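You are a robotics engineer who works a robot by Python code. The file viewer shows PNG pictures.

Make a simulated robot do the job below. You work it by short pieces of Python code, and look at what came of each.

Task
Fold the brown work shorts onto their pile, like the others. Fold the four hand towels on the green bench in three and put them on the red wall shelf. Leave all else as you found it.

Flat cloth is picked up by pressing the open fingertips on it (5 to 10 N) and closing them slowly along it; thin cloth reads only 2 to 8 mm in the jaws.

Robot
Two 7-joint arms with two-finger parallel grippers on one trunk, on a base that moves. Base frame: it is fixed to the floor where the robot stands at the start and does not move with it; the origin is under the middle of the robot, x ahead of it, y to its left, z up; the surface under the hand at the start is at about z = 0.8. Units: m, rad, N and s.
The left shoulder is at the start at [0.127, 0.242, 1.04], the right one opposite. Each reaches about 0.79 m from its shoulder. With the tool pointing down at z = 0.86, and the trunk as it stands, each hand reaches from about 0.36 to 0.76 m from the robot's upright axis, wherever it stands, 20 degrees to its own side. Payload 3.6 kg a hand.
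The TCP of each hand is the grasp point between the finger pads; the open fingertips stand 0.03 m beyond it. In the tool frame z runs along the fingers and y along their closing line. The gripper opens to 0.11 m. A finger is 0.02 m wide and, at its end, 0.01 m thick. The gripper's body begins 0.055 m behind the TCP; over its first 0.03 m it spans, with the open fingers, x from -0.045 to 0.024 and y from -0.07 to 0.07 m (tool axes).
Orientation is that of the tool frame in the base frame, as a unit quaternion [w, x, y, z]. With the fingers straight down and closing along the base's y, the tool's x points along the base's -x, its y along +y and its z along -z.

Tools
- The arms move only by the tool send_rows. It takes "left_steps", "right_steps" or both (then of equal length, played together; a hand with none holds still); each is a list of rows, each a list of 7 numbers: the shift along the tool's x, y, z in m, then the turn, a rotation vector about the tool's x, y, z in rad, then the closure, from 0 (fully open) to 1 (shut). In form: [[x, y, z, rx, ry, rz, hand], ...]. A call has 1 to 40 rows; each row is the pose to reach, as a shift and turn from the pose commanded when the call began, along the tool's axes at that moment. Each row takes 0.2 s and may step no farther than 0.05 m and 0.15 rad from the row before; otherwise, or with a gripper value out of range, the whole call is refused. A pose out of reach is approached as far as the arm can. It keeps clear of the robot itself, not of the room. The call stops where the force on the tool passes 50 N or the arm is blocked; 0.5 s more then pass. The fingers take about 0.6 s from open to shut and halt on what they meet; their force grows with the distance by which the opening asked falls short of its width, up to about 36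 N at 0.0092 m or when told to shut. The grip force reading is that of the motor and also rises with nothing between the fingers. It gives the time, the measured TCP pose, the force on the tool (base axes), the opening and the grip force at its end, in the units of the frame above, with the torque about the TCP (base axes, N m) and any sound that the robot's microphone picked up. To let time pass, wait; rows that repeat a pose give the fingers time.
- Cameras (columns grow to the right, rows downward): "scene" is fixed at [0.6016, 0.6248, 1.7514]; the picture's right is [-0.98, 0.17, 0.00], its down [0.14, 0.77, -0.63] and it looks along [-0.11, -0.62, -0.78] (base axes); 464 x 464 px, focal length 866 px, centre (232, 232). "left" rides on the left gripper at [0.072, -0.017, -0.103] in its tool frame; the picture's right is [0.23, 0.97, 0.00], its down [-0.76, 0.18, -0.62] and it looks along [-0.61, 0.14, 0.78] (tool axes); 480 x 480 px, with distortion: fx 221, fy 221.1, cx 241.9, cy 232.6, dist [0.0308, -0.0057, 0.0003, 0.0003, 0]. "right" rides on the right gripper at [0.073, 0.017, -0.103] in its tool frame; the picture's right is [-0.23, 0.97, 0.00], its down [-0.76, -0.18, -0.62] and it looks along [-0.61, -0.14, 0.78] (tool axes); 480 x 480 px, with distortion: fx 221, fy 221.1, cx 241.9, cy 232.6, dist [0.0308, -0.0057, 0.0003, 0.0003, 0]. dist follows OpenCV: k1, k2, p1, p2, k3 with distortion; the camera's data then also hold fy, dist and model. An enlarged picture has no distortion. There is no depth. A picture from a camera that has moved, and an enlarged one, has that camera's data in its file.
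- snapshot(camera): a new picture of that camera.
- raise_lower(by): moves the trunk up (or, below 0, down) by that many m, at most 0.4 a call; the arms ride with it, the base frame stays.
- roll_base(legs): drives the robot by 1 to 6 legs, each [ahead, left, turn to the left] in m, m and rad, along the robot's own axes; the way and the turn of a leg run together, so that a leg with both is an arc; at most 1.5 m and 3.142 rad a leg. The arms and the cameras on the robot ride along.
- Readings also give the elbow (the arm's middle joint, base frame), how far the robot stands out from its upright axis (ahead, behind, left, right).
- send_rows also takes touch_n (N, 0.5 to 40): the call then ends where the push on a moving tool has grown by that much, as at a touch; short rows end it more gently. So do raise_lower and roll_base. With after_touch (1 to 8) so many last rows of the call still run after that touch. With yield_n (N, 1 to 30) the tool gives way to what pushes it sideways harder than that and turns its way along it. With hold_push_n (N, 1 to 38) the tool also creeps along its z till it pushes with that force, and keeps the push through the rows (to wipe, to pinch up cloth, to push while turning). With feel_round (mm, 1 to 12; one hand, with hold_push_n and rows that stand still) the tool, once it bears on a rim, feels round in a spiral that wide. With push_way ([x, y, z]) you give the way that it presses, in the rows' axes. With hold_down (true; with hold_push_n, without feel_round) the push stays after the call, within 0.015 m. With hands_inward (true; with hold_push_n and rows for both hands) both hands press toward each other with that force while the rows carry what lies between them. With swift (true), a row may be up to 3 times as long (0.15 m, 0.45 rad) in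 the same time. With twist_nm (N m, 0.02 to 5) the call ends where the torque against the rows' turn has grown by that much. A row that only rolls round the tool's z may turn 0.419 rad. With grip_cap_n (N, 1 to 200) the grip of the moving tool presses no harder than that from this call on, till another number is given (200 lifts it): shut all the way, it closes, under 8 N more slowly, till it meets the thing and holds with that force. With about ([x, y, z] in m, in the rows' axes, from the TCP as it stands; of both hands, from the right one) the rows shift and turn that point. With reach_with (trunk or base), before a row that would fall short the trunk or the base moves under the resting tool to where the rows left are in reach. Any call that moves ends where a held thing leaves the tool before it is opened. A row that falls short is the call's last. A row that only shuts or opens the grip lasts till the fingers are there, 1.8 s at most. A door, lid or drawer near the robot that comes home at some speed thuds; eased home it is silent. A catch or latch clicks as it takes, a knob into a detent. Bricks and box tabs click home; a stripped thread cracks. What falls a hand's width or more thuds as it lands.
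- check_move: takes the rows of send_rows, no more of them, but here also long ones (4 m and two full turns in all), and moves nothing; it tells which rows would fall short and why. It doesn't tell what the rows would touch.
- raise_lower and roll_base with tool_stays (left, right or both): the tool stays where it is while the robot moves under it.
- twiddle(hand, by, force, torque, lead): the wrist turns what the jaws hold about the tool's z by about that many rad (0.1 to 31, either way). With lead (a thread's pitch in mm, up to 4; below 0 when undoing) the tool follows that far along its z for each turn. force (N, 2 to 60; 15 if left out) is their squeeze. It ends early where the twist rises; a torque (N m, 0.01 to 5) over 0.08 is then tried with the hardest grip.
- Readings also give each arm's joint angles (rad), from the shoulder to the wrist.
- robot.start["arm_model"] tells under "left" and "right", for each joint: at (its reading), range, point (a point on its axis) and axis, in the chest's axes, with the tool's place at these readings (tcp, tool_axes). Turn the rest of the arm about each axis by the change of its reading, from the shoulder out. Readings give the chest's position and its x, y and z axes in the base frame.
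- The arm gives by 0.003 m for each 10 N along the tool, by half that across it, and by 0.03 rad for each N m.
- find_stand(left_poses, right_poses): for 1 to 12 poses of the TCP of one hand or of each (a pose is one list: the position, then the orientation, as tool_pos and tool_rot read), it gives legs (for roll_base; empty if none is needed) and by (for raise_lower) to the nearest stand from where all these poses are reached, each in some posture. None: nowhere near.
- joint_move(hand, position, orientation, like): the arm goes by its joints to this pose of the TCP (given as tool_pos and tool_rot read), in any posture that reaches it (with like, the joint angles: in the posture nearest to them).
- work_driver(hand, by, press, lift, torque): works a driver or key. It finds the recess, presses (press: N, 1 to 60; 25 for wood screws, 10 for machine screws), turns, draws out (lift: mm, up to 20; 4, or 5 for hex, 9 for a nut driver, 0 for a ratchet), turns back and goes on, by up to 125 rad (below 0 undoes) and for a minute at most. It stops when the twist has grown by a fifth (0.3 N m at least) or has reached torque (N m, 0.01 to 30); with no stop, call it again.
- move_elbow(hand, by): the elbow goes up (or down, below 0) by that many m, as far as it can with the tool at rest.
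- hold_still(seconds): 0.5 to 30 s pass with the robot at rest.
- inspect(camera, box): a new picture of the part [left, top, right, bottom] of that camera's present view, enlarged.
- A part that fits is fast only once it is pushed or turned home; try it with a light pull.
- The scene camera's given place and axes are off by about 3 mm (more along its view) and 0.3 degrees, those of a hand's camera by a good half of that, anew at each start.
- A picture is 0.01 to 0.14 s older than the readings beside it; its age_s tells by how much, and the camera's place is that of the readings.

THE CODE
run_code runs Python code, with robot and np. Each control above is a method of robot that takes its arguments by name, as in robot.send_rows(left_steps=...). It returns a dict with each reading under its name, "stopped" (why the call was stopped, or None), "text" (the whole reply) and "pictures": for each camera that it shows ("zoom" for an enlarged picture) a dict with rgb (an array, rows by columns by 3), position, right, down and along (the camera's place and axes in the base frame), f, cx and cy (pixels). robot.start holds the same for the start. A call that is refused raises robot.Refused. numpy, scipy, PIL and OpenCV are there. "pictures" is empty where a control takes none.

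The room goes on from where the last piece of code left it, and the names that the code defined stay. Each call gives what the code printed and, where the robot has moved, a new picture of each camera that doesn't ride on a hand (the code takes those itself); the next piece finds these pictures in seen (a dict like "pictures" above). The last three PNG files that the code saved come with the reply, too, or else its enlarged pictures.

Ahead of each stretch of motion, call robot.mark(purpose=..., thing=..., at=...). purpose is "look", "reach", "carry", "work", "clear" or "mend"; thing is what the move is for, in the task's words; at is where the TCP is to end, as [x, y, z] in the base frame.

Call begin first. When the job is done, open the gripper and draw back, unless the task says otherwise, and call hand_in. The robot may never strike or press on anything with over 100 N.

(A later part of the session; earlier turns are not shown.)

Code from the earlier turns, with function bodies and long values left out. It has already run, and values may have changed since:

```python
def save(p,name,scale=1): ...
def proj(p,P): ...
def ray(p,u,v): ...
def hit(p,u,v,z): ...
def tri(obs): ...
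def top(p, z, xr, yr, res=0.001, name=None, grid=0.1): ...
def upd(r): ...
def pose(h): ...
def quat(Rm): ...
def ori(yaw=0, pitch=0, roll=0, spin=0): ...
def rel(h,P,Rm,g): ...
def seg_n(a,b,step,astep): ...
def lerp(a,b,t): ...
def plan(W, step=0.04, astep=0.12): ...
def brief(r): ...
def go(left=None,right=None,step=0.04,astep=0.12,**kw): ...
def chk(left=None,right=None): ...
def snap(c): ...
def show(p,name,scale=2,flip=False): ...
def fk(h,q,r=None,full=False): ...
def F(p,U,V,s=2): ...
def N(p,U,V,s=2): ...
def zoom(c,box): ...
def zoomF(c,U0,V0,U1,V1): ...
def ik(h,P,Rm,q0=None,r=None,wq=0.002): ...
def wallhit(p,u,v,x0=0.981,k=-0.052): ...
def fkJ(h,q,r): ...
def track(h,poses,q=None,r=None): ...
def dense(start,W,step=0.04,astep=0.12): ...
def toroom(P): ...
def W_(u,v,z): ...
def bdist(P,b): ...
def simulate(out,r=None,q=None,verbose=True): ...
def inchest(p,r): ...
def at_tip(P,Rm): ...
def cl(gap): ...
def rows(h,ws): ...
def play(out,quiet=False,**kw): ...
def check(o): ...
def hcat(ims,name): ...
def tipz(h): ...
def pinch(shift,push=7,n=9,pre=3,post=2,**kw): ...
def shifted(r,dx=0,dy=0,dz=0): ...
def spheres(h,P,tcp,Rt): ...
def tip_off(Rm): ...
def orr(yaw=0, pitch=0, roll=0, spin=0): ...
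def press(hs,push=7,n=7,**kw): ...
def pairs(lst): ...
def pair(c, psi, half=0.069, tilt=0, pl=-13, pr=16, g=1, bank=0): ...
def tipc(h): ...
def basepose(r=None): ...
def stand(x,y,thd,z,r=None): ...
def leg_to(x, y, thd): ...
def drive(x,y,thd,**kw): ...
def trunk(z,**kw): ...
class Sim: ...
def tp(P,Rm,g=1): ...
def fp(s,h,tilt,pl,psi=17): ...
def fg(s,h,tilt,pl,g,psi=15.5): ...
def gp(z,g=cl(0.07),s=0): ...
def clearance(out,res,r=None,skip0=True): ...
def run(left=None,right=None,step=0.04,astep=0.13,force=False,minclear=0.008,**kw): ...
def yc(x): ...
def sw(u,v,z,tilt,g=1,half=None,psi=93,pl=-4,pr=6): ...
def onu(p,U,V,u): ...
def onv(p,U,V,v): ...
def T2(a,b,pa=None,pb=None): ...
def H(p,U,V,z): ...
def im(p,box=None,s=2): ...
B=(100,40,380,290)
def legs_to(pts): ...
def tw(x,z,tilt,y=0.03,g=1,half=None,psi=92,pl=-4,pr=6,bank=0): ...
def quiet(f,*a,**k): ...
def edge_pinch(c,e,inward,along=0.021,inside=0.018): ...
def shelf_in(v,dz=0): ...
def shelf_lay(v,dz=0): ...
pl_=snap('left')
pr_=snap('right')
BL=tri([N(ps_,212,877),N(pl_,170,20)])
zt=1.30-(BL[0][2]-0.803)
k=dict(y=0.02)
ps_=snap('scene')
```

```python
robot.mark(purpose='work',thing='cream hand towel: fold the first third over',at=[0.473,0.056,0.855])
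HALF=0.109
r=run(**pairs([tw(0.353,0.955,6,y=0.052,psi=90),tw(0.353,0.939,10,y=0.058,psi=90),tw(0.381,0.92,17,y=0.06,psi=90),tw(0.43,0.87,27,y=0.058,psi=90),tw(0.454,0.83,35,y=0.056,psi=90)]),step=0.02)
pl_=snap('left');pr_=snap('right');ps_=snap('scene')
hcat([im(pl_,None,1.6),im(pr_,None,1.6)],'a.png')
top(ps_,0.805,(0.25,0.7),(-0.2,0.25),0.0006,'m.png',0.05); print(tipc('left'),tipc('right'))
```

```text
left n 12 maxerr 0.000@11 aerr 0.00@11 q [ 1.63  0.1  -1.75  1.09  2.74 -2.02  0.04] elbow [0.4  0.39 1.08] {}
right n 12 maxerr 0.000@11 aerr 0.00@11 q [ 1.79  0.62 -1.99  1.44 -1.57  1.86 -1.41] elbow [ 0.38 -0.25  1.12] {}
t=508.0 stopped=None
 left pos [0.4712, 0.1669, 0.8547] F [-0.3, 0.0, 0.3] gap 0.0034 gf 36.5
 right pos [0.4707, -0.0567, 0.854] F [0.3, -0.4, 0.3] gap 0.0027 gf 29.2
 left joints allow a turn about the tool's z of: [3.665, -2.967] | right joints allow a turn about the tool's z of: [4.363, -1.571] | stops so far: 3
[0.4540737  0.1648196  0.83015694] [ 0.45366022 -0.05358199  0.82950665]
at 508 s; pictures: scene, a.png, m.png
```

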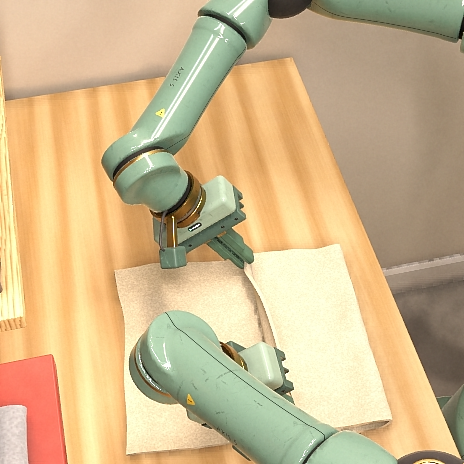

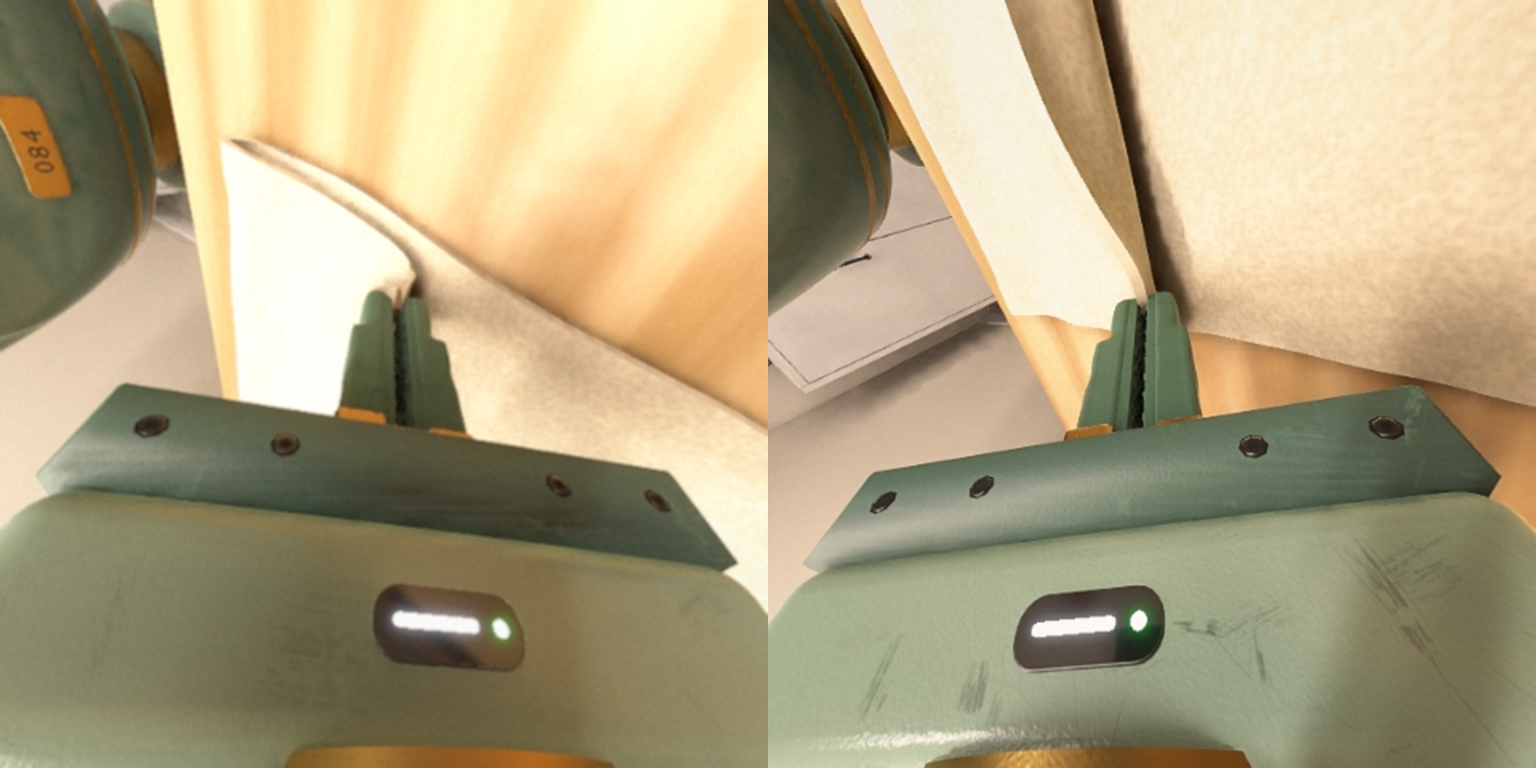

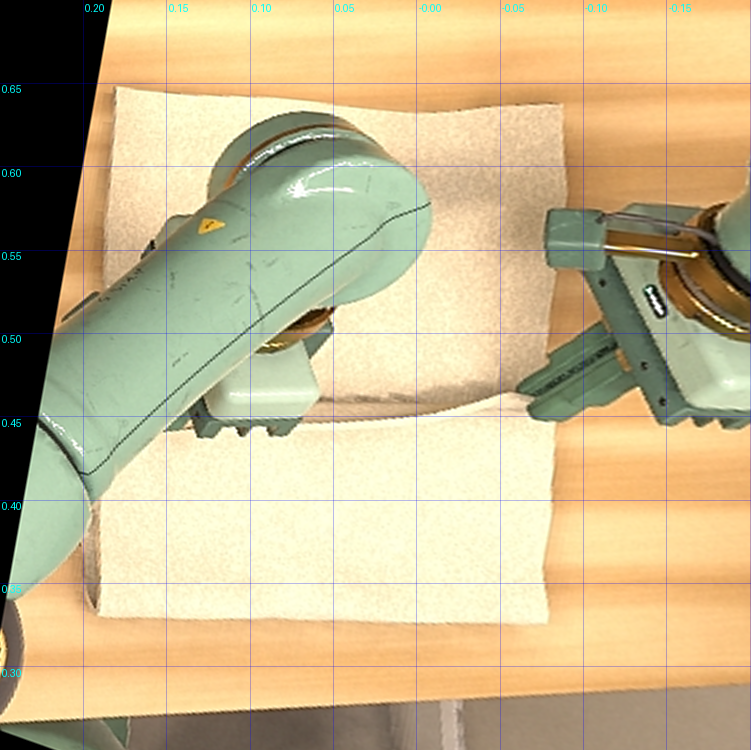

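```python
k=dict(y=0.057,psi=90,half=0.1125)
rl=[tw(0.461,0.828,38,**k),tw(0.464,0.827,38,g=0.85,**k),tw(0.486,0.828,33,g=0.74,**k),tw(0.51,0.84,22,g=0.62,**k)]
r=run(**pairs(rl),step=0.012,quiet=True)
robot.mark(purpose='reach',thing='cream hand towel, its far edge',at=[0.625,0.046,0.836])
g=cl(0.047)
r=run(left=[tp([0.605,0.158,0.865],orr(86,-10,1,180),g)],right=[tp([0.602,-0.067,0.865],orr(91,6,2,180),g)],step=0.025)
pl_=snap('left');pr_=snap('right');ps_=snap('scene')
show(pl_,'l.png');show(pr_,'r.png'); top(ps_,0.805,(0.25,0.7),(-0.22,0.25),0.0006,'m.png',0.05); print(tipc('left'),tipc('right'))
```

```text
left n 6 maxerr 0.000@2 aerr 0.00@3 q [ 1.68  0.1  -1.72  1.05  2.53 -1.91 -0.05] elbow [0.4  0.39 1.09] {}
right n 6 maxerr 0.000@3 aerr 0.00@1 q [ 1.84  0.62 -1.96  1.41 -1.64  1.74 -1.37] elbow [ 0.38 -0.25  1.13] {}
left n 4 maxerr 0.000@3 aerr 0.00@0 q [ 1.64  0.1  -1.47  0.98  2.09 -1.75 -0.26] elbow [0.4  0.39 1.09] {}
right n 4 maxerr 0.000@3 aerr 0.00@0 q [ 1.89  0.62 -1.9   1.34 -1.76  1.54 -1.35] elbow [ 0.38 -0.25  1.15] {}
t=511.5 stopped=None
 left pos [0.6049, 0.162, 0.8951] F [-0.8, -0.3, 0.6] gap 0.0466 gf 0.1
 right pos [0.6028, -0.0703, 0.8949] F [0.3, -0.4, 0.5] gap 0.0479 gf 0.0
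 left joints allow a turn about the tool's z of: [2.793, -3.665] | right joints allow a turn about the tool's z of: [4.363, -1.571] | stops so far: 3
[0.60411549 0.15678601 0.86556699] [ 0.60159178 -0.06717392  0.86508779]
at 512 s; pictures: scene, l.png, r.png, m.png
```

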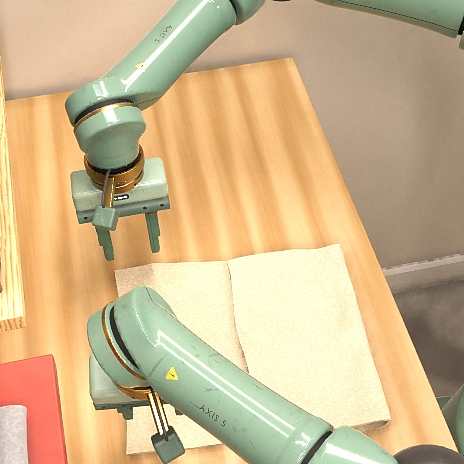

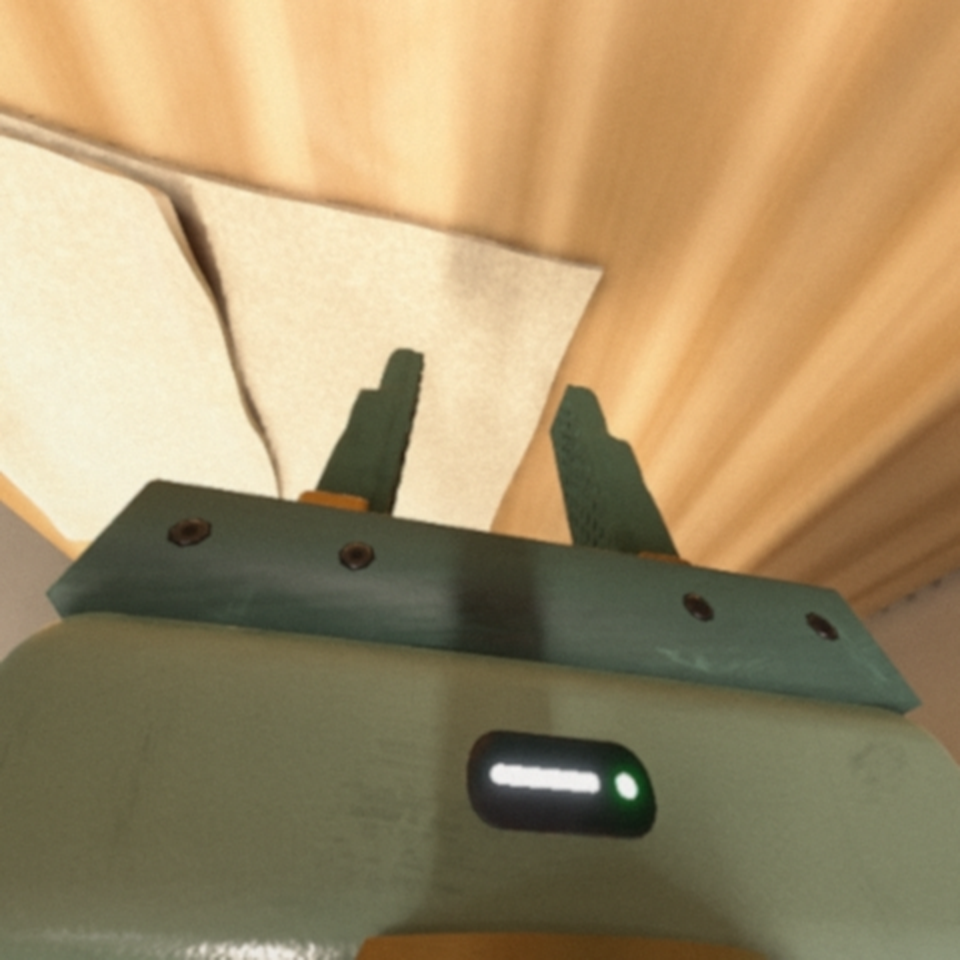

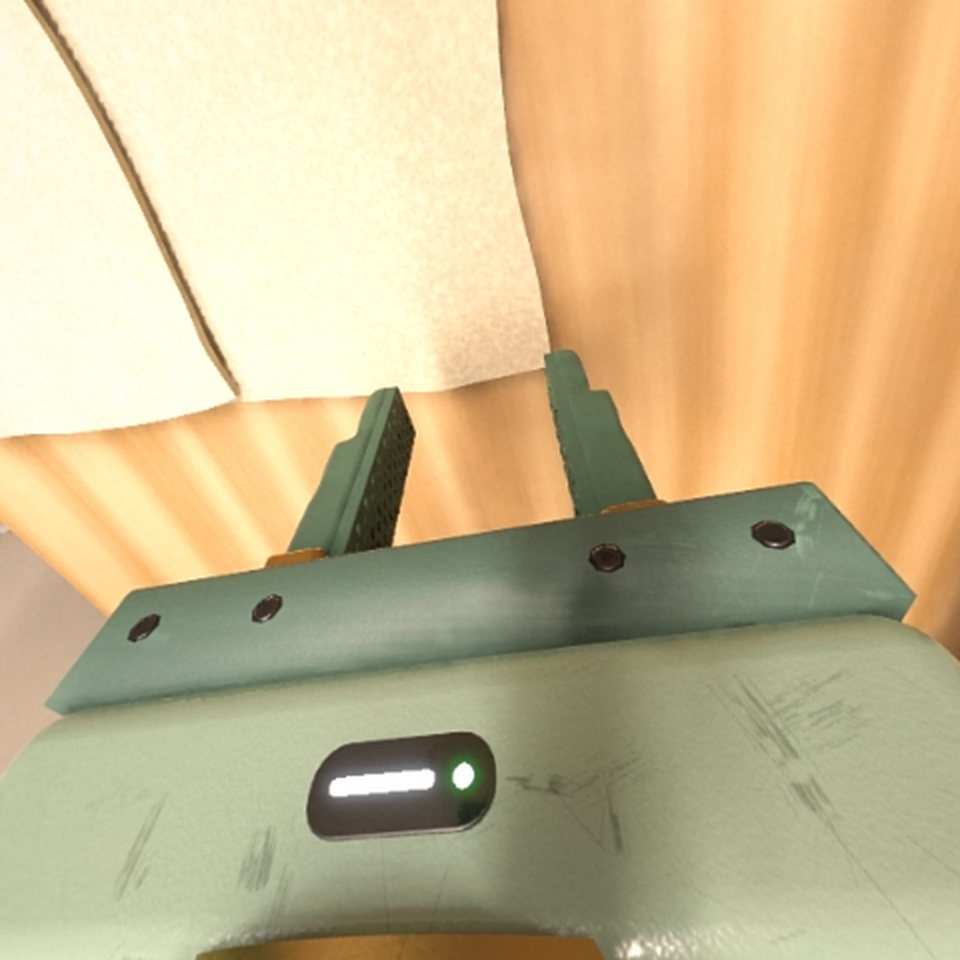

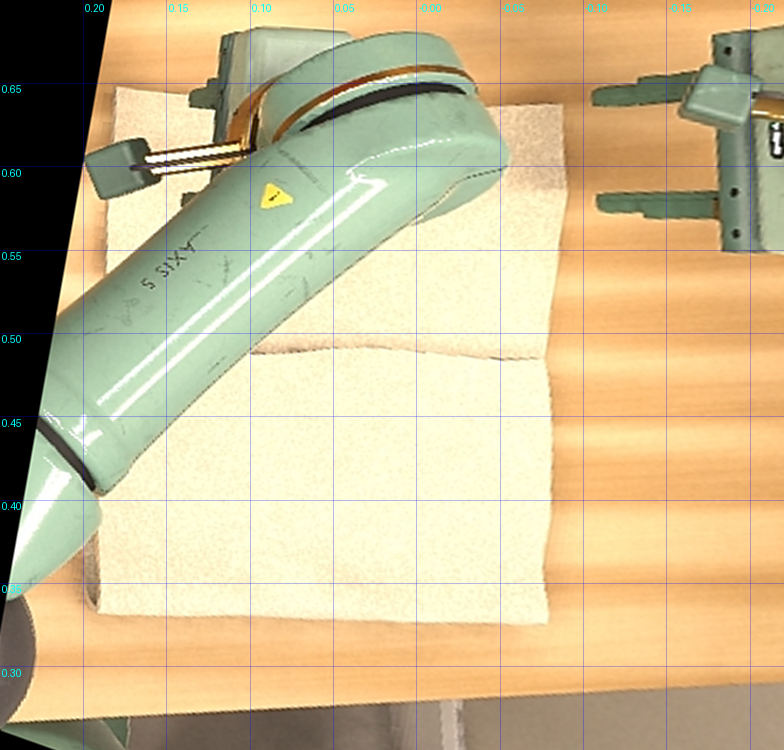

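```python
cL=np.array(H(pl_,602,268,0.805)); eL=np.array(H(pl_,556,375,0.805)); cR=np.array(H(pr_,550,368,0.805)); eR=np.array(H(pr_,536,260,0.805))
PL,nL,dL=edge_pinch(cL,eL,np.array([-1,0,0.])); PR,nR,dR=edge_pinch(cR,eR,np.array([-1,0,0.]),inside=0.014)
yl=np.degrees(np.arctan2(-dL[1],-dL[0])); yr=np.degrees(np.arctan2(dR[1],dR[0])); print(cL,cR,PL,yl,PR,yr)
RL=orr(yl,-10,3,180); RR=orr(yr,6,4,180)
S=Sim(); S.go(left=[tp([*PL[:2],0.835],RL,g),tp([*PL[:2],0.803],RL,g)],right=[tp([*PR[:2],0.835],RR,g),tp([*PR[:2],0.803],RR,g)],step=0.02)
```

```text
[0.646 0.179 0.805] [ 0.625 -0.086  0.805] [0.62647063 0.15941419 0.805     ] 85.68397248013439 [ 0.611 -0.065  0.805] 90.0
left n 4 maxerr 0.000@1 aerr 0.00@1 q [ 1.55 -0.08 -1.45  0.57  2.02 -1.69 -0.54] elbow [0.39 0.34 1.06] {}
right n 4 maxerr 0.000@3 aerr 0.00@3 q [ 1.75  0.54 -1.9   1.17 -1.75  1.47 -1.38] elbow [ 0.39 -0.23  1.11] {}
at 512 s; pictures: none, as the robot has not moved
```

```python
run(left=[tp([*PL[:2],0.835],RL,g),tp([*PL[:2],0.813],RL,g)],right=[tp([*PR[:2],0.835],RR,g),tp([*PR[:2],0.812],RR,g)],step=0.022,quiet=True)
r=press(['left','right'],7,5); print(tipc('left'),tipc('right'))
pE_l=snap('left');pE_r=snap('right')
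r=pinch({'left':0.013*nL,'right':0.013*nR},push=7,pre=1,n=8); print(tipc('left'),tipc('right'))
pl_=snap('left');pr_=snap('right')
hcat([im(pE_l,B,2.5),im(pE_r,B,2.5)],'a.png'); hcat([im(pl_,B,2.5),im(pr_,B,2.5)],'b.png')
```

```text
left n 4 maxerr 0.000@3 aerr 0.00@3 q [ 1.56 -0.06 -1.44  0.6   2.04 -1.71 -0.51] elbow [0.39 0.34 1.06] {}
right n 4 maxerr 0.000@3 aerr 0.00@3 q [ 1.77  0.55 -1.9   1.19 -1.75  1.49 -1.38] elbow [ 0.39 -0.23  1.11] {}
t=514.6 stopped=None
 left pos [0.628, 0.1634, 0.835] F [-0.4, 1.3, 7.3] gap 0.0466 gf 0.0
 right pos [0.6123, -0.0671, 0.8348] F [1.0, -1.1, 5.6] gap 0.0479 gf 0.1
 left_mean force: [0.04, 0.35, 2.04] | right_mean force: [0.45, -0.77, 2.45] | left joints allow a turn about the tool's z of: [2.443, -3.665] | right joints allow a turn about the tool's z of: [4.712, -1.571] | stops so far: 3
[0.62604198 0.15823068 0.80551366] [ 0.6104031  -0.06408828  0.80501189]
t=517.2 stopped=None
 left pos [0.6156, 0.1631, 0.8359] F [1.6, -1.0, 7.8] gap 0.0071 gf 6.0
 right pos [0.5999, -0.0671, 0.8352] F [1.1, -1.7, 8.0] gap 0.0088 gf 9.9
 left_mean force: [1.11, -0.77, 7.14] | right_mean force: [2.12, -0.05, 6.21] | left joints allow a turn about the tool's z of: [2.618, -3.665] | right joints allow a turn about the tool's z of: [4.363, -1.571] | stops so far: 3
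[0.61365162 0.1580108  0.80639909] [ 0.59796192 -0.06404266  0.80541919]
at 517 s; pictures: scene, a.png, b.png
```

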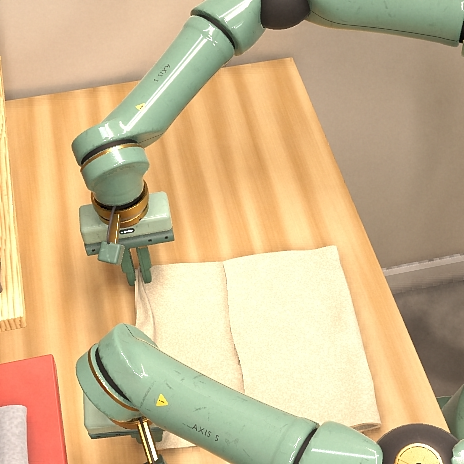

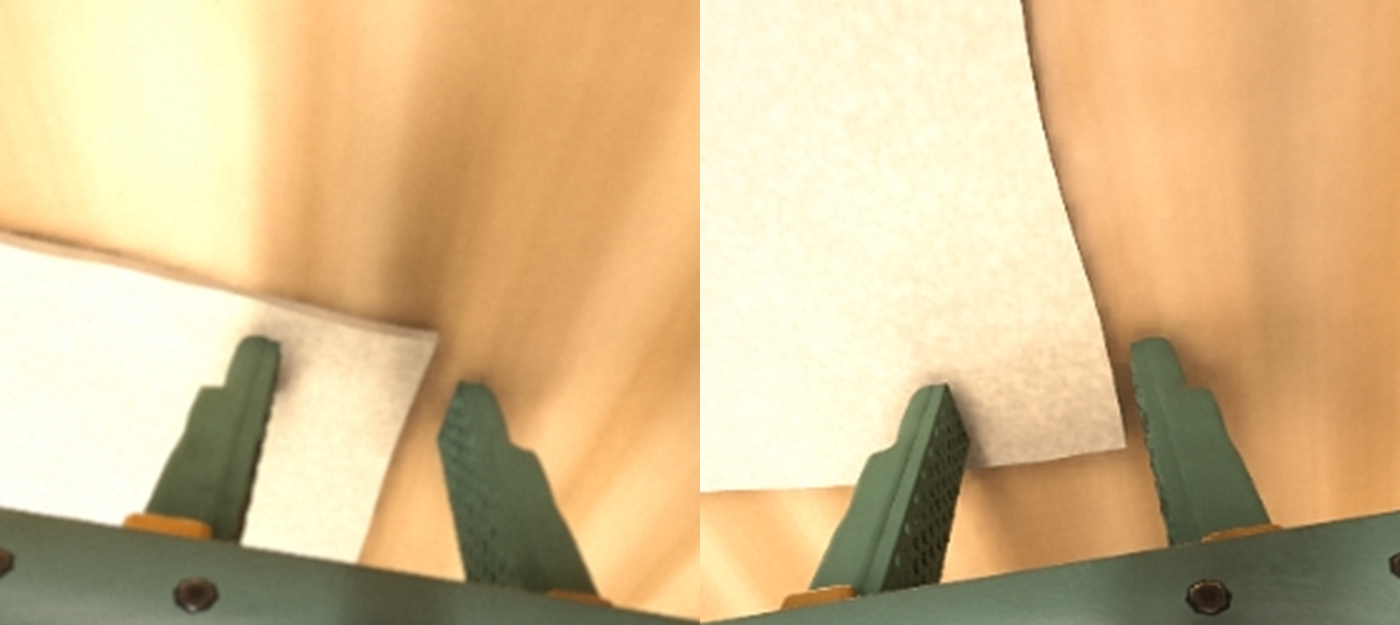

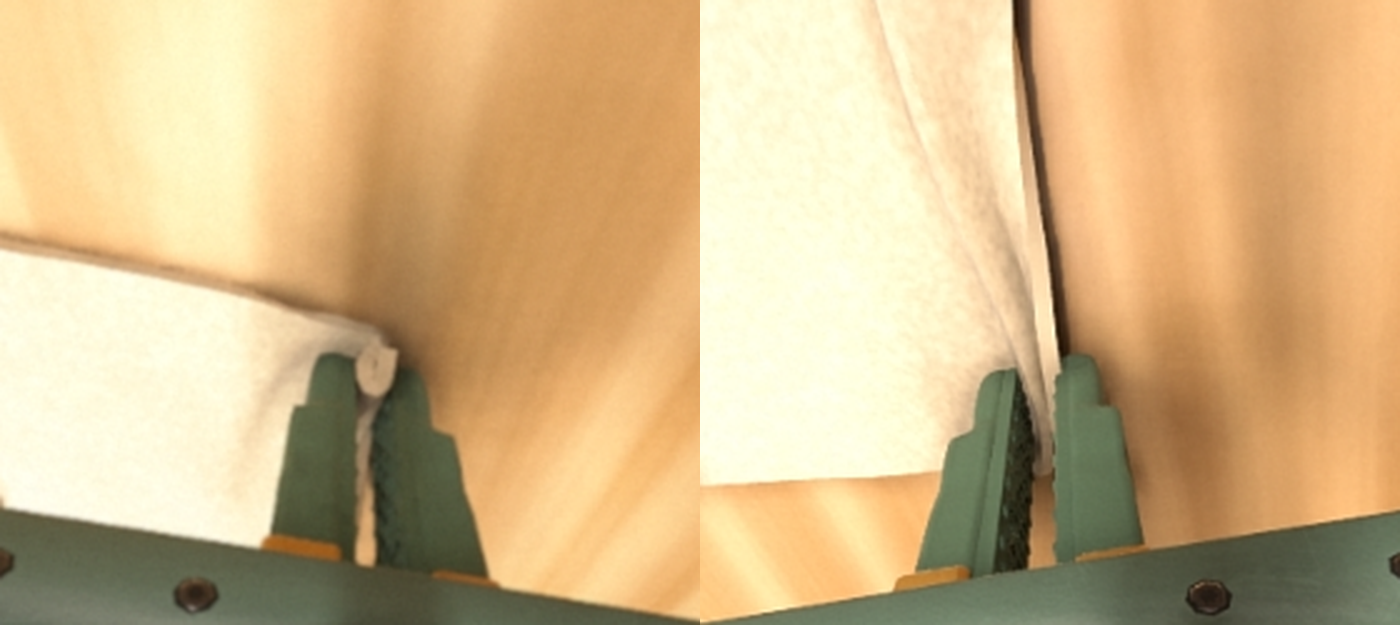

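```python
robot.mark(purpose='work',thing='cream hand towel: fold the far third over',at=[0.368,0.058,0.861])
HALF=np.linalg.norm((tipc('left')-tipc('right'))[:2])/2-0.0015; print(HALF)
arc=[tw(0.599,0.84,2,y=0.047,psi=87,pl=-8),tw(0.569,0.884,-8,y=0.048,psi=88),tw(0.54,0.9,-14,y=0.05,psi=88.5)]
dn=[tw(0.401,0.868,-20,y=0.056,psi=89.5),tw(0.38,0.833,-25,y=0.059,psi=90)]
S=Sim(); S.go(**pairs(arc)); S.stand(-0.115,0.136,2.1); S.go(**pairs(dn))
run(**pairs(arc),step=0.02,quiet=True); drive(-0.115,0.136,2.1); r=run(**pairs(dn),step=0.018)
pl_=snap('left');pr_=snap('right');ps_=snap('scene')
hcat([im(pl_,None,1.6),im(pr_,None,1.6)],'a.png'); top(ps_,0.812,(0.25,0.6),(-0.17,0.25),0.0005,'m.png',0.05); print(tipc('left'),tipc('right'))
```

```text
0.10980353384412957
left n 4 maxerr 0.000@1 aerr 0.00@3 q [ 1.74  0.28 -1.57  1.64  1.85 -1.72  0.26] elbow [0.39 0.45 1.12] {}
right n 4 maxerr 0.000@3 aerr 0.00@3 q [ 2.    0.88 -1.9   1.97 -2.08  1.39 -0.8 ] elbow [ 0.33 -0.32  1.17] {}
stand [-0.12  0.14  2.1   1.13] err 0.000 {'left': [0.42, 0.16, 0.93], 'right': [0.41, -0.06, 0.93]}
left n 1 maxerr 0.000@0 aerr 0.00@0 q [ 1.75  0.28 -1.57  1.64  1.85 -1.72  0.26] elbow [0.28 0.45 1.12] {}
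right n 1 maxerr 0.000@0 aerr 0.00@0 q [ 2.01  0.88 -1.9   1.97 -2.08  1.39 -0.81] elbow [ 0.21 -0.32  1.17] {}
left n 4 maxerr 0.000@0 aerr 0.00@1 q [ 1.63  0.34 -1.72  1.96  1.42 -1.67  0.59] elbow [0.27 0.47 1.08] {}
right n 4 maxerr 0.000@1 aerr 0.00@1 q [ 1.85  0.95 -2.01  2.24 -2.59  1.28 -0.41] elbow [ 0.2  -0.33  1.13] {}
left n 7 maxerr 0.000@2 aerr 0.00@3 q [ 1.74  0.28 -1.57  1.64  1.85 -1.72  0.26] elbow [0.39 0.45 1.12] {}
right n 7 maxerr 0.000@2 aerr 0.00@2 q [ 2.    0.88 -1.89  1.97 -2.08  1.4  -0.81] elbow [ 0.33 -0.32  1.17] {}
base [-0.116  0.136] 2.2 z 1.1306 stopped None []
left n 6 maxerr 0.000@2 aerr 0.00@2 q [ 1.6   0.34 -1.7   1.95  1.42 -1.69  0.58] elbow [0.27 0.47 1.07] {}
right n 6 maxerr 0.000@2 aerr 0.00@2 q [ 1.83  0.96 -1.99  2.24 -2.6   1.29 -0.43] elbow [ 0.2  -0.33  1.13] {}
t=522.8 stopped=None
 left pos [0.3673, 0.1706, 0.86] F [-0.1, -0.2, 0.7] gap 0.0041 gf 35.5
 right pos [0.3682, -0.054, 0.8601] F [0.3, -0.6, 0.9] gap 0.0075 gf 3.9
 left joints allow a turn about the tool's z of: [3.665, -2.443] | right joints allow a turn about the tool's z of: [3.84, -2.967] | stops so far: 3
[0.37982964 0.16855413 0.83281871] [ 0.38083038 -0.05080944  0.83307605]
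at 523 s; pictures: scene, a.png, m.png
```

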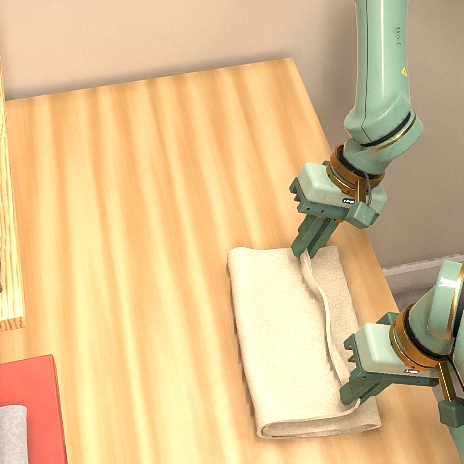

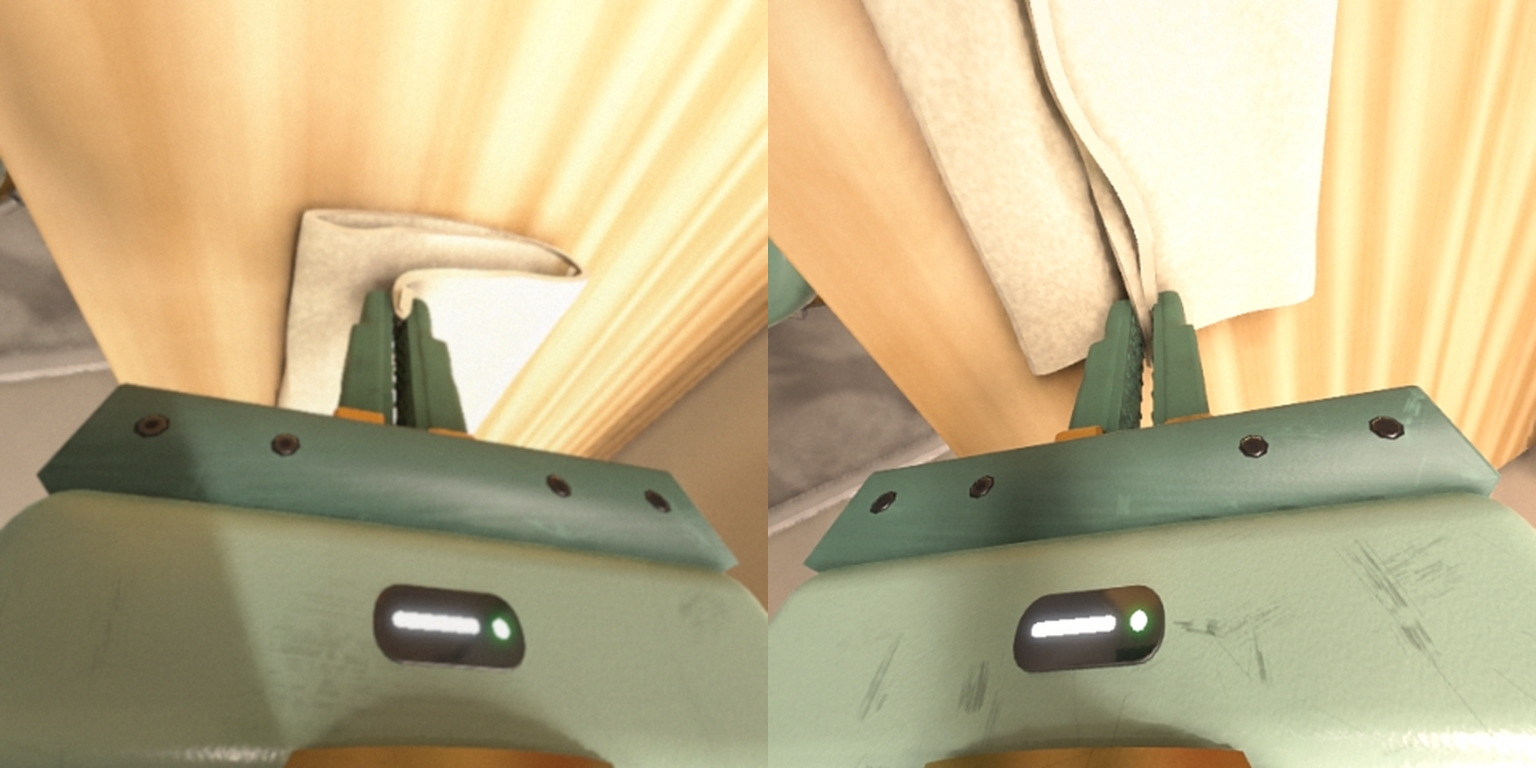

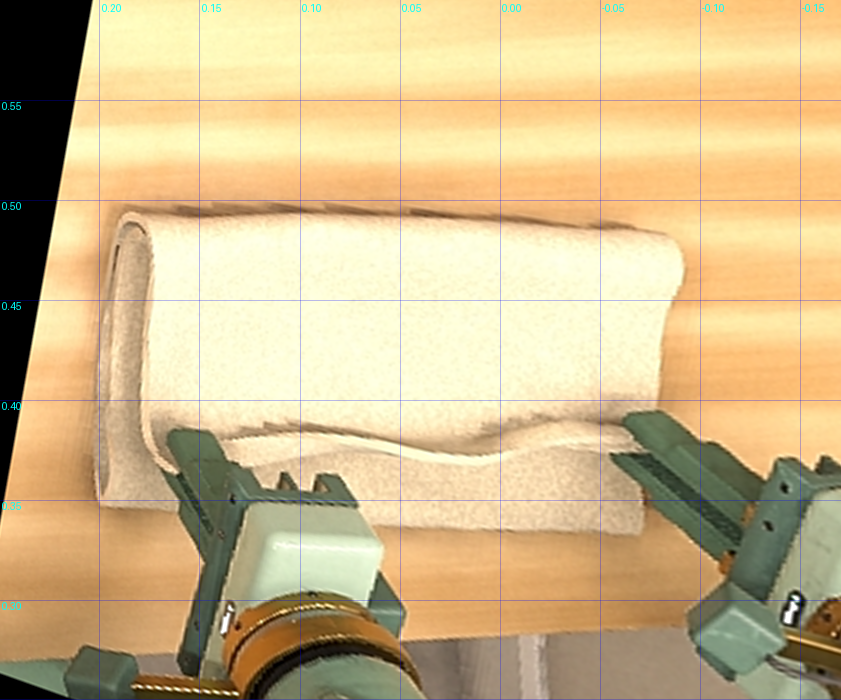

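```python
k=dict(y=0.067,psi=88.5,half=0.111)
rl=[tw(0.38,0.832,-25,**k),tw(0.377,0.832,-25,g=0.82,**k),tw(0.356,0.836,-25,g=0.68,**k),tw(0.336,0.848,-24,g=0.6,**k)]
r=run(**pairs(rl),step=0.012,quiet=True)
robot.mark(purpose='reach',thing='cream hand towel, near side of the folded packet',at=[0.36,0.064,0.84])
r=run(**pairs([tw(0.353,0.878,-12,y=0.064,psi=88,half=0.102,g=cl(0.064))]),step=0.02)
pl_=snap('left');pr_=snap('right');ps_=snap('scene')
show(pl_,'l.png');show(pr_,'r.png'); top(ps_,0.812,(0.25,0.6),(-0.17,0.25),0.0005,'m.png',0.05); print(tipc('left'),tipc('right'))
```

```text
left n 6 maxerr 0.000@3 aerr 0.00@0 q [ 1.64  0.39 -1.71  2.12  1.48 -1.77  0.7 ] elbow [0.26 0.48 1.08] {}
right n 6 maxerr 0.000@5 aerr 0.00@0 q [ 1.85  0.98 -1.98  2.42 -2.67  1.43 -0.34] elbow [ 0.2  -0.34  1.13] {}
left n 3 maxerr 0.000@0 aerr 0.00@0 q [ 1.72  0.34 -1.62  1.91  1.82 -1.74  0.47] elbow [0.27 0.47 1.11] {}
right n 3 maxerr 0.000@0 aerr 0.00@0 q [ 1.93  0.92 -1.88  2.23 -2.22  1.45 -0.58] elbow [ 0.21 -0.33  1.15] {}
 arms (0.054, 'box', 'cam', 2)
t=526.5 stopped=None
 left pos [0.3506, 0.1678, 0.9062] F [-0.4, -0.5, 0.3] gap 0.0643 gf 0.0
 right pos [0.3436, -0.0411, 0.9069] F [0.2, -0.6, 0.8] gap 0.0646 gf 0.1
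 left joints allow a turn about the tool's z of: [3.84, -2.618] | right joints allow a turn about the tool's z of: [4.189, -2.618] | stops so far: 3
[0.35671465 0.16532899 0.87693389] [ 0.3497881  -0.03814086  0.87769468]
at 527 s; pictures: scene, l.png, r.png, m.png
```

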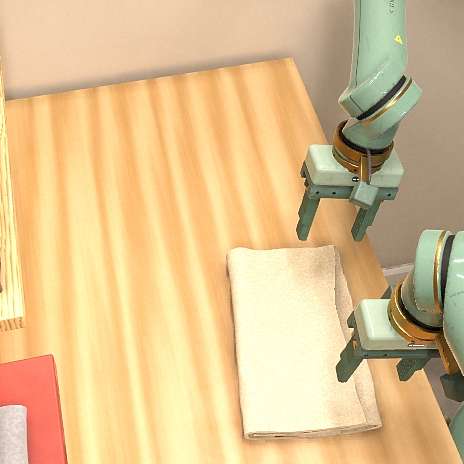

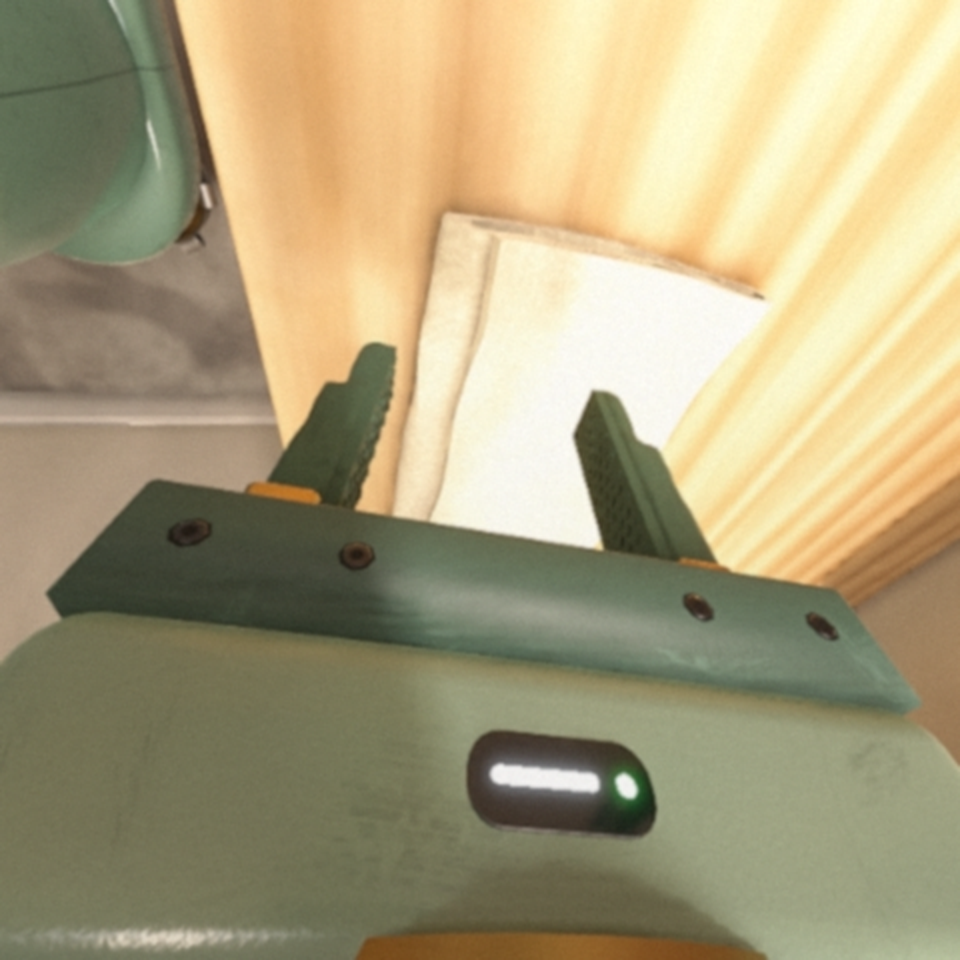

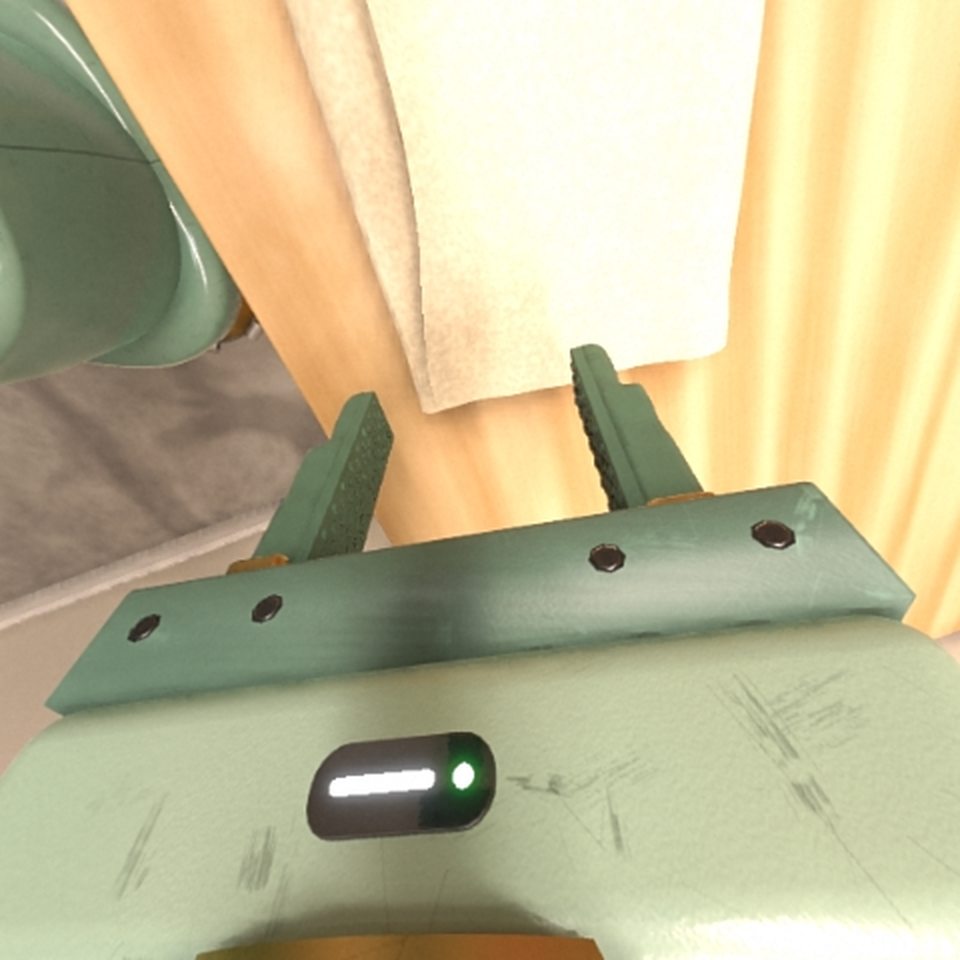

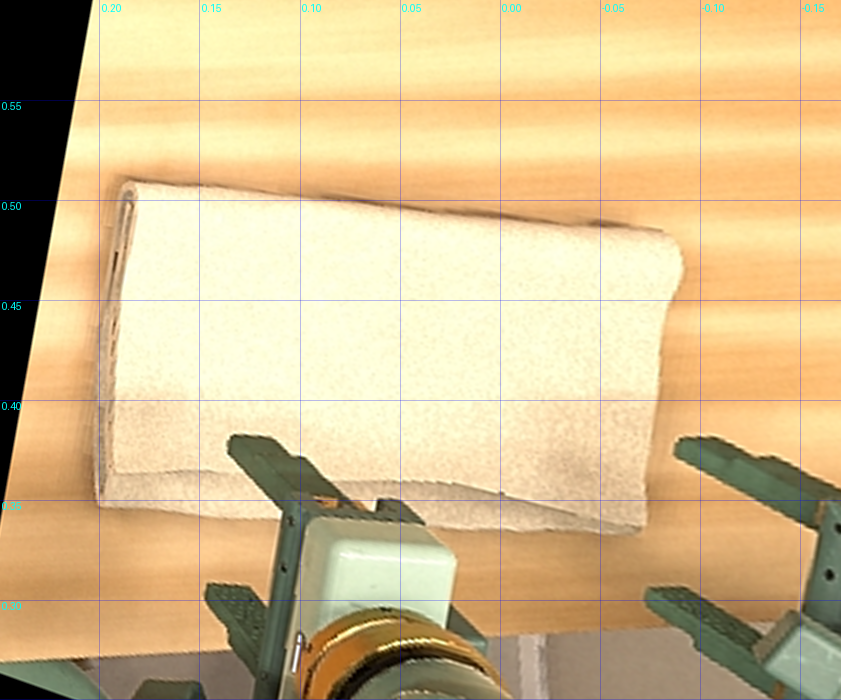

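```python
a=[H(pl_,*q,0.81) for q in((443,213),(421,330),(403,440))]; b=[H(pr_,*q,0.812) for q in((424,412),(378,280),(330,150))]
print(a,b)
yL,yR=0.166,-0.037
xl=np.interp(yL,[a[2][1],a[1][1],a[0][1]],[a[2][0],a[1][0],a[0][0]]); xr=np.interp(yR,[q[1] for q in b],[q[0] for q in b])+0.003
g=cl(0.064); RL=orr(87,-4,-10,180); RR=orr(88,6,-10,180); print(xl,xr)
PL=[xl+0.025,yL]; PR=[xr+0.025,yR]
run(left=[tp([*PL,0.845],RL,g),tp([*PL,0.817],RL,g)],right=[tp([*PR,0.845],RR,g),tp([*PR,0.817],RR,g)],step=0.02,quiet=True)
r=press(['left','right'],7,5); print(tipc('left'),tipc('right'))
pE_l=snap('left');pE_r=snap('right')
r=pinch({'left':[0.016,-0.0005,0],'right':[0.016,-0.0005,0]},push=7,pre=1,n=9); print(tipc('left'),tipc('right'))
pl_=snap('left');pr_=snap('right')
hcat([im(pE_l,B,2.5),im(pE_r,B,2.5)],'a.png'); hcat([im(pl_,B,2.5),im(pr_,B,2.5)],'b.png')
```

```text
[[0.347, 0.2, 0.81], [0.343, 0.152, 0.81], [0.34, 0.085, 0.81]] [[0.323, -0.065, 0.812], [0.324, -0.002, 0.812], [0.325, 0.043, 0.812]]
0.3441666666666667 0.3264444444444445
left n 4 maxerr 0.000@3 aerr 0.00@3 q [ 1.57  0.32 -1.64  1.79  1.7  -1.66  0.34] elbow [0.27 0.46 1.06] {}
right n 4 maxerr 0.000@0 aerr 0.00@0 q [ 1.82  0.88 -1.95  2.15 -2.28  1.33 -0.54] elbow [ 0.22 -0.32  1.12] {}
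 arms (0.053, 'box', 'cam', 1)
t=529.0 stopped=None
 left pos [0.3657, 0.1683, 0.8389] F [-1.1, 2.7, 5.6] gap 0.0643 gf 0.0
 right pos [0.3464, -0.0396, 0.8405] F [0.3, -0.7, 1.3] gap 0.0646 gf 0.1
 left_mean force: [-0.56, -0.13, 1.3] | right_mean force: [0.37, -0.68, 1.02] | left joints allow a turn about the tool's z of: [3.316, -2.618] | right joints allow a turn about the tool's z of: [4.014, -2.793] | stops so far: 3
[0.37078588 0.16611318 0.80941523] [ 0.35171492 -0.03667533  0.81111977]
t=531.8 stopped=None
 left pos [0.3809, 0.1661, 0.8389] F [-2.8, -2.8, 7.7] gap 0.0112 gf 33.7
 right pos [0.3625, -0.0385, 0.8426] F [-1.7, 1.0, 7.3] gap 0.0099 gf 34.8
 left_mean force: [-2.46, -2.83, 7.56] | right_mean force: [-1.95, 0.86, 8.1] | left joints allow a turn about the tool's z of: [3.142, -2.793] | right joints allow a turn about the tool's z of: [4.189, -2.618] | stops so far: 3
[0.38614488 0.16357434 0.80947021] [ 0.36784822 -0.03560294  0.81322308]
at 532 s; pictures: scene, a.png, b.png
```

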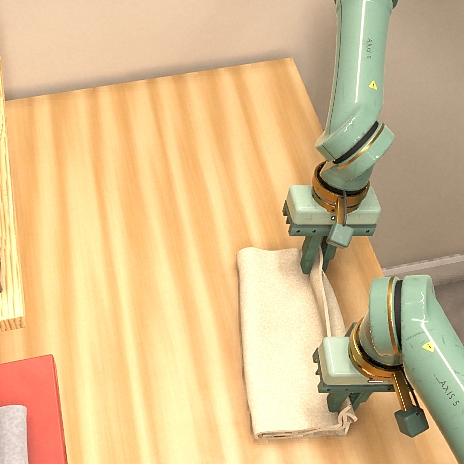

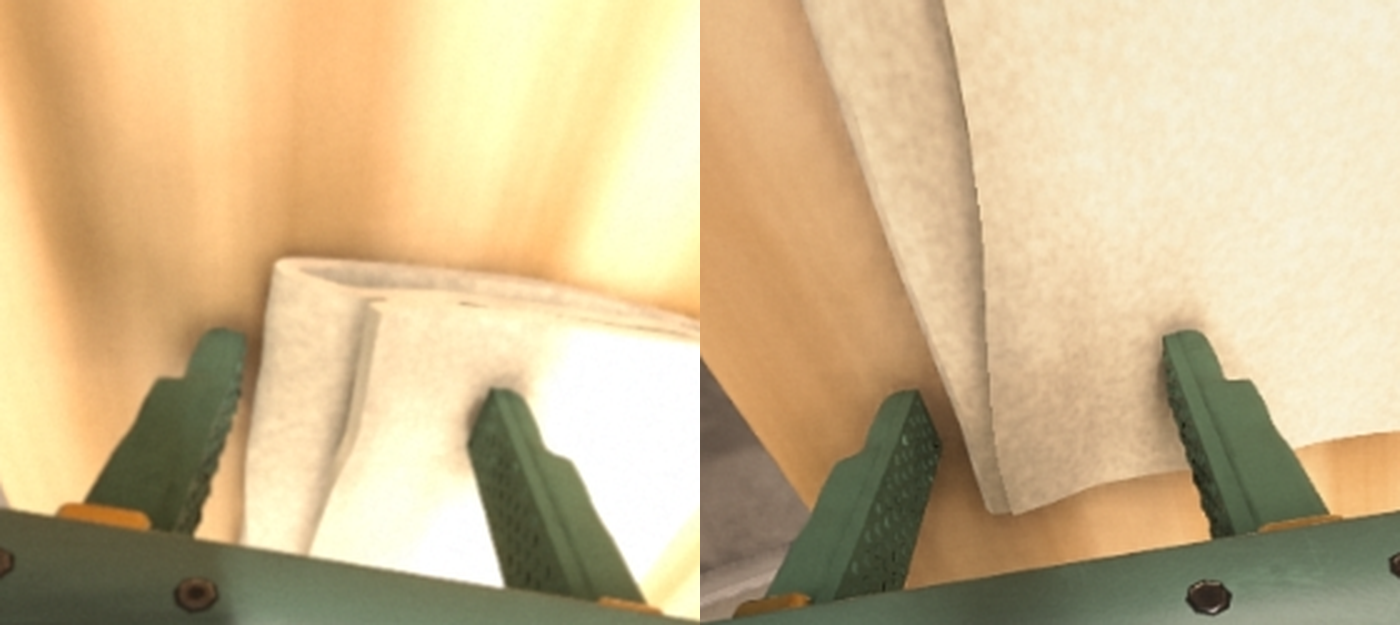

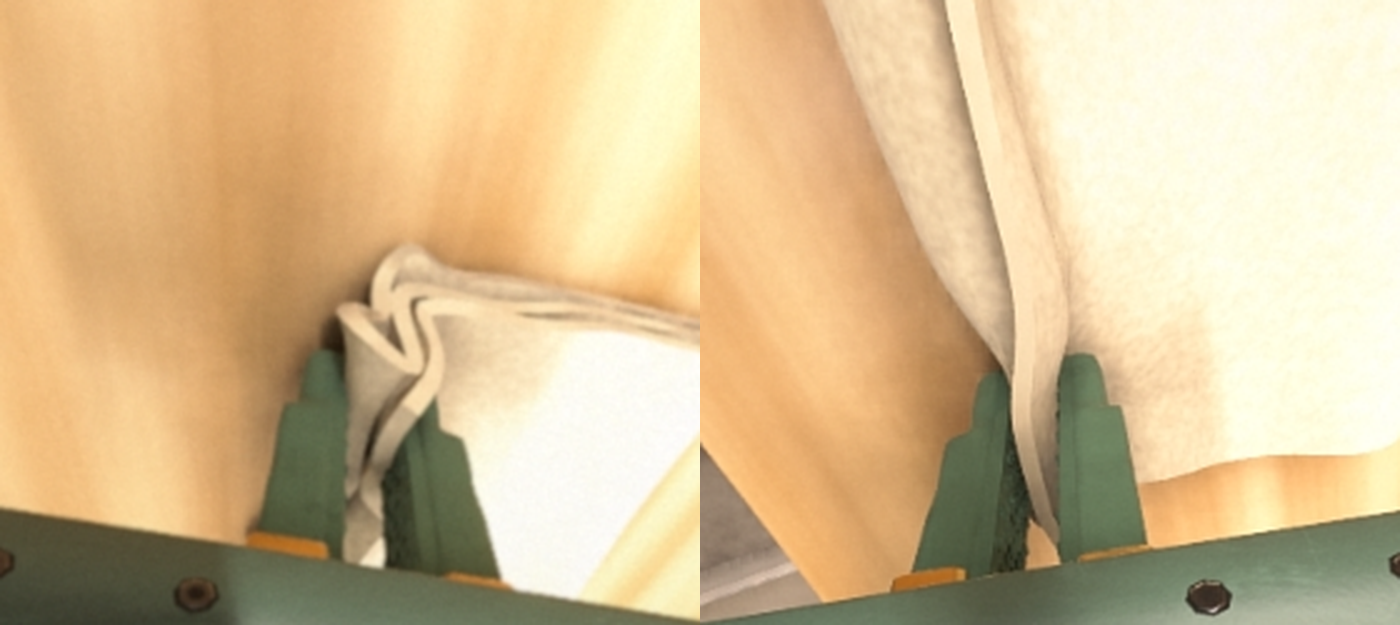

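```python
HALF=np.linalg.norm((tipc('left')-tipc('right'))[:2])/2-0.001; print(HALF)
lift=[tw(0.402,0.86,-14,y=0.066,psi=86),tw(0.43,0.93,-28,y=0.1,psi=90),tw(0.45,1.09,-50,y=0.15,psi=93)]
def shelf_path(v,dz,um): return [sw(0.70,v,1.30+dz,-60),sw(0.79,v,1.295+dz,-67),sw(um-0.003,v,1.283+dz,-68),sw(um,v,1.262+dz,-67),sw(um-0.01,v,1.245+dz,-66),sw(um-0.03,v,1.229+dz,-62),sw(um-0.06,v,1.21+dz,-54),sw(um-0.089,v,1.193+dz,-46),sw(um-0.1,v,1.192+dz,-44)]
for cz in (1.33,1.37):
    S=Sim(); quiet(S.go,**pairs(lift)); S.stand(z=cz); quiet(S.stand,0.018,0.415,3); S.go(**pairs(shelf_path(0.393,0.014,0.868)),step=0.02)
```

```text
0.09900794829321573
stand [-0.12  0.14  2.21  1.33] err 0.000 {'left': [0.42, 0.25, 1.31], 'right': [0.43, 0.05, 1.31]}
left n 1 maxerr 0.000@0 aerr 0.00@0 q [ 1.85  0.55 -1.51  1.91  1.5  -1.72  0.33] elbow [0.18 0.53 1.39] {}
right n 1 maxerr 0.000@0 aerr 0.00@0 q [ 2.08  0.62 -1.79  1.93 -2.45  1.39 -0.55] elbow [ 0.19 -0.25  1.44] {}
 arms (0.049, 'box', 'cam', 0)
left n 24 maxerr 0.033@23 aerr 0.08@23 q [ 1.71 -0.21 -1.57  0.1   1.75 -1.15 -0.93] elbow [0.35 0.58 1.35] {'red': (0.039, 'body', 18), 'cab': (0.021, 'body', 7)}
right n 24 maxerr 0.000@14 aerr 0.00@12 q [ 1.79  0.32 -1.77  1.07 -2.16  1.05 -0.98] elbow [0.38 0.12 1.37] {'wood': (0.024, 'box', 17), 'red': (0.032, 'body', 20), 'cab': (0.022, 'wrist', 13)}
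 arms (0.047, 'box', 'cam', 17)
stand [-0.12  0.14  2.21  1.37] err 0.000 {'left': [0.42, 0.25, 1.35], 'right': [0.43, 0.05, 1.35]}
left n 1 maxerr 0.000@0 aerr 0.00@0 q [ 1.83  0.54 -1.51  1.88  1.49 -1.7   0.31] elbow [0.18 0.52 1.43] {}
right n 1 maxerr 0.000@0 aerr 0.00@0 q [ 2.05  0.61 -1.79  1.9  -2.44  1.37 -0.56] elbow [ 0.18 -0.25  1.48] {}
 arms (0.049, 'box', 'cam', 0)
left n 24 maxerr 0.010@15 aerr 0.01@15 q [ 1.65  0.17 -1.7   0.92  1.42 -1.08 -0.36] elbow [0.35 0.7  1.38] {'red': (0.034, 'body', 21), 'cab': (0.021, 'body', 7)}
right n 24 maxerr 0.000@15 aerr 0.00@12 q [ 1.7   0.3  -1.8   1.02 -2.16  0.96 -0.94] elbow [0.37 0.13 1.39] {'wood': (0.024, 'box', 17), 'red': (0.032, 'body', 20), 'cab': (0.022, 'wrist', 13)}
 arms (0.049, 'box', 'cam', 23)
at 532 s; pictures: none, as the robot has not moved
```

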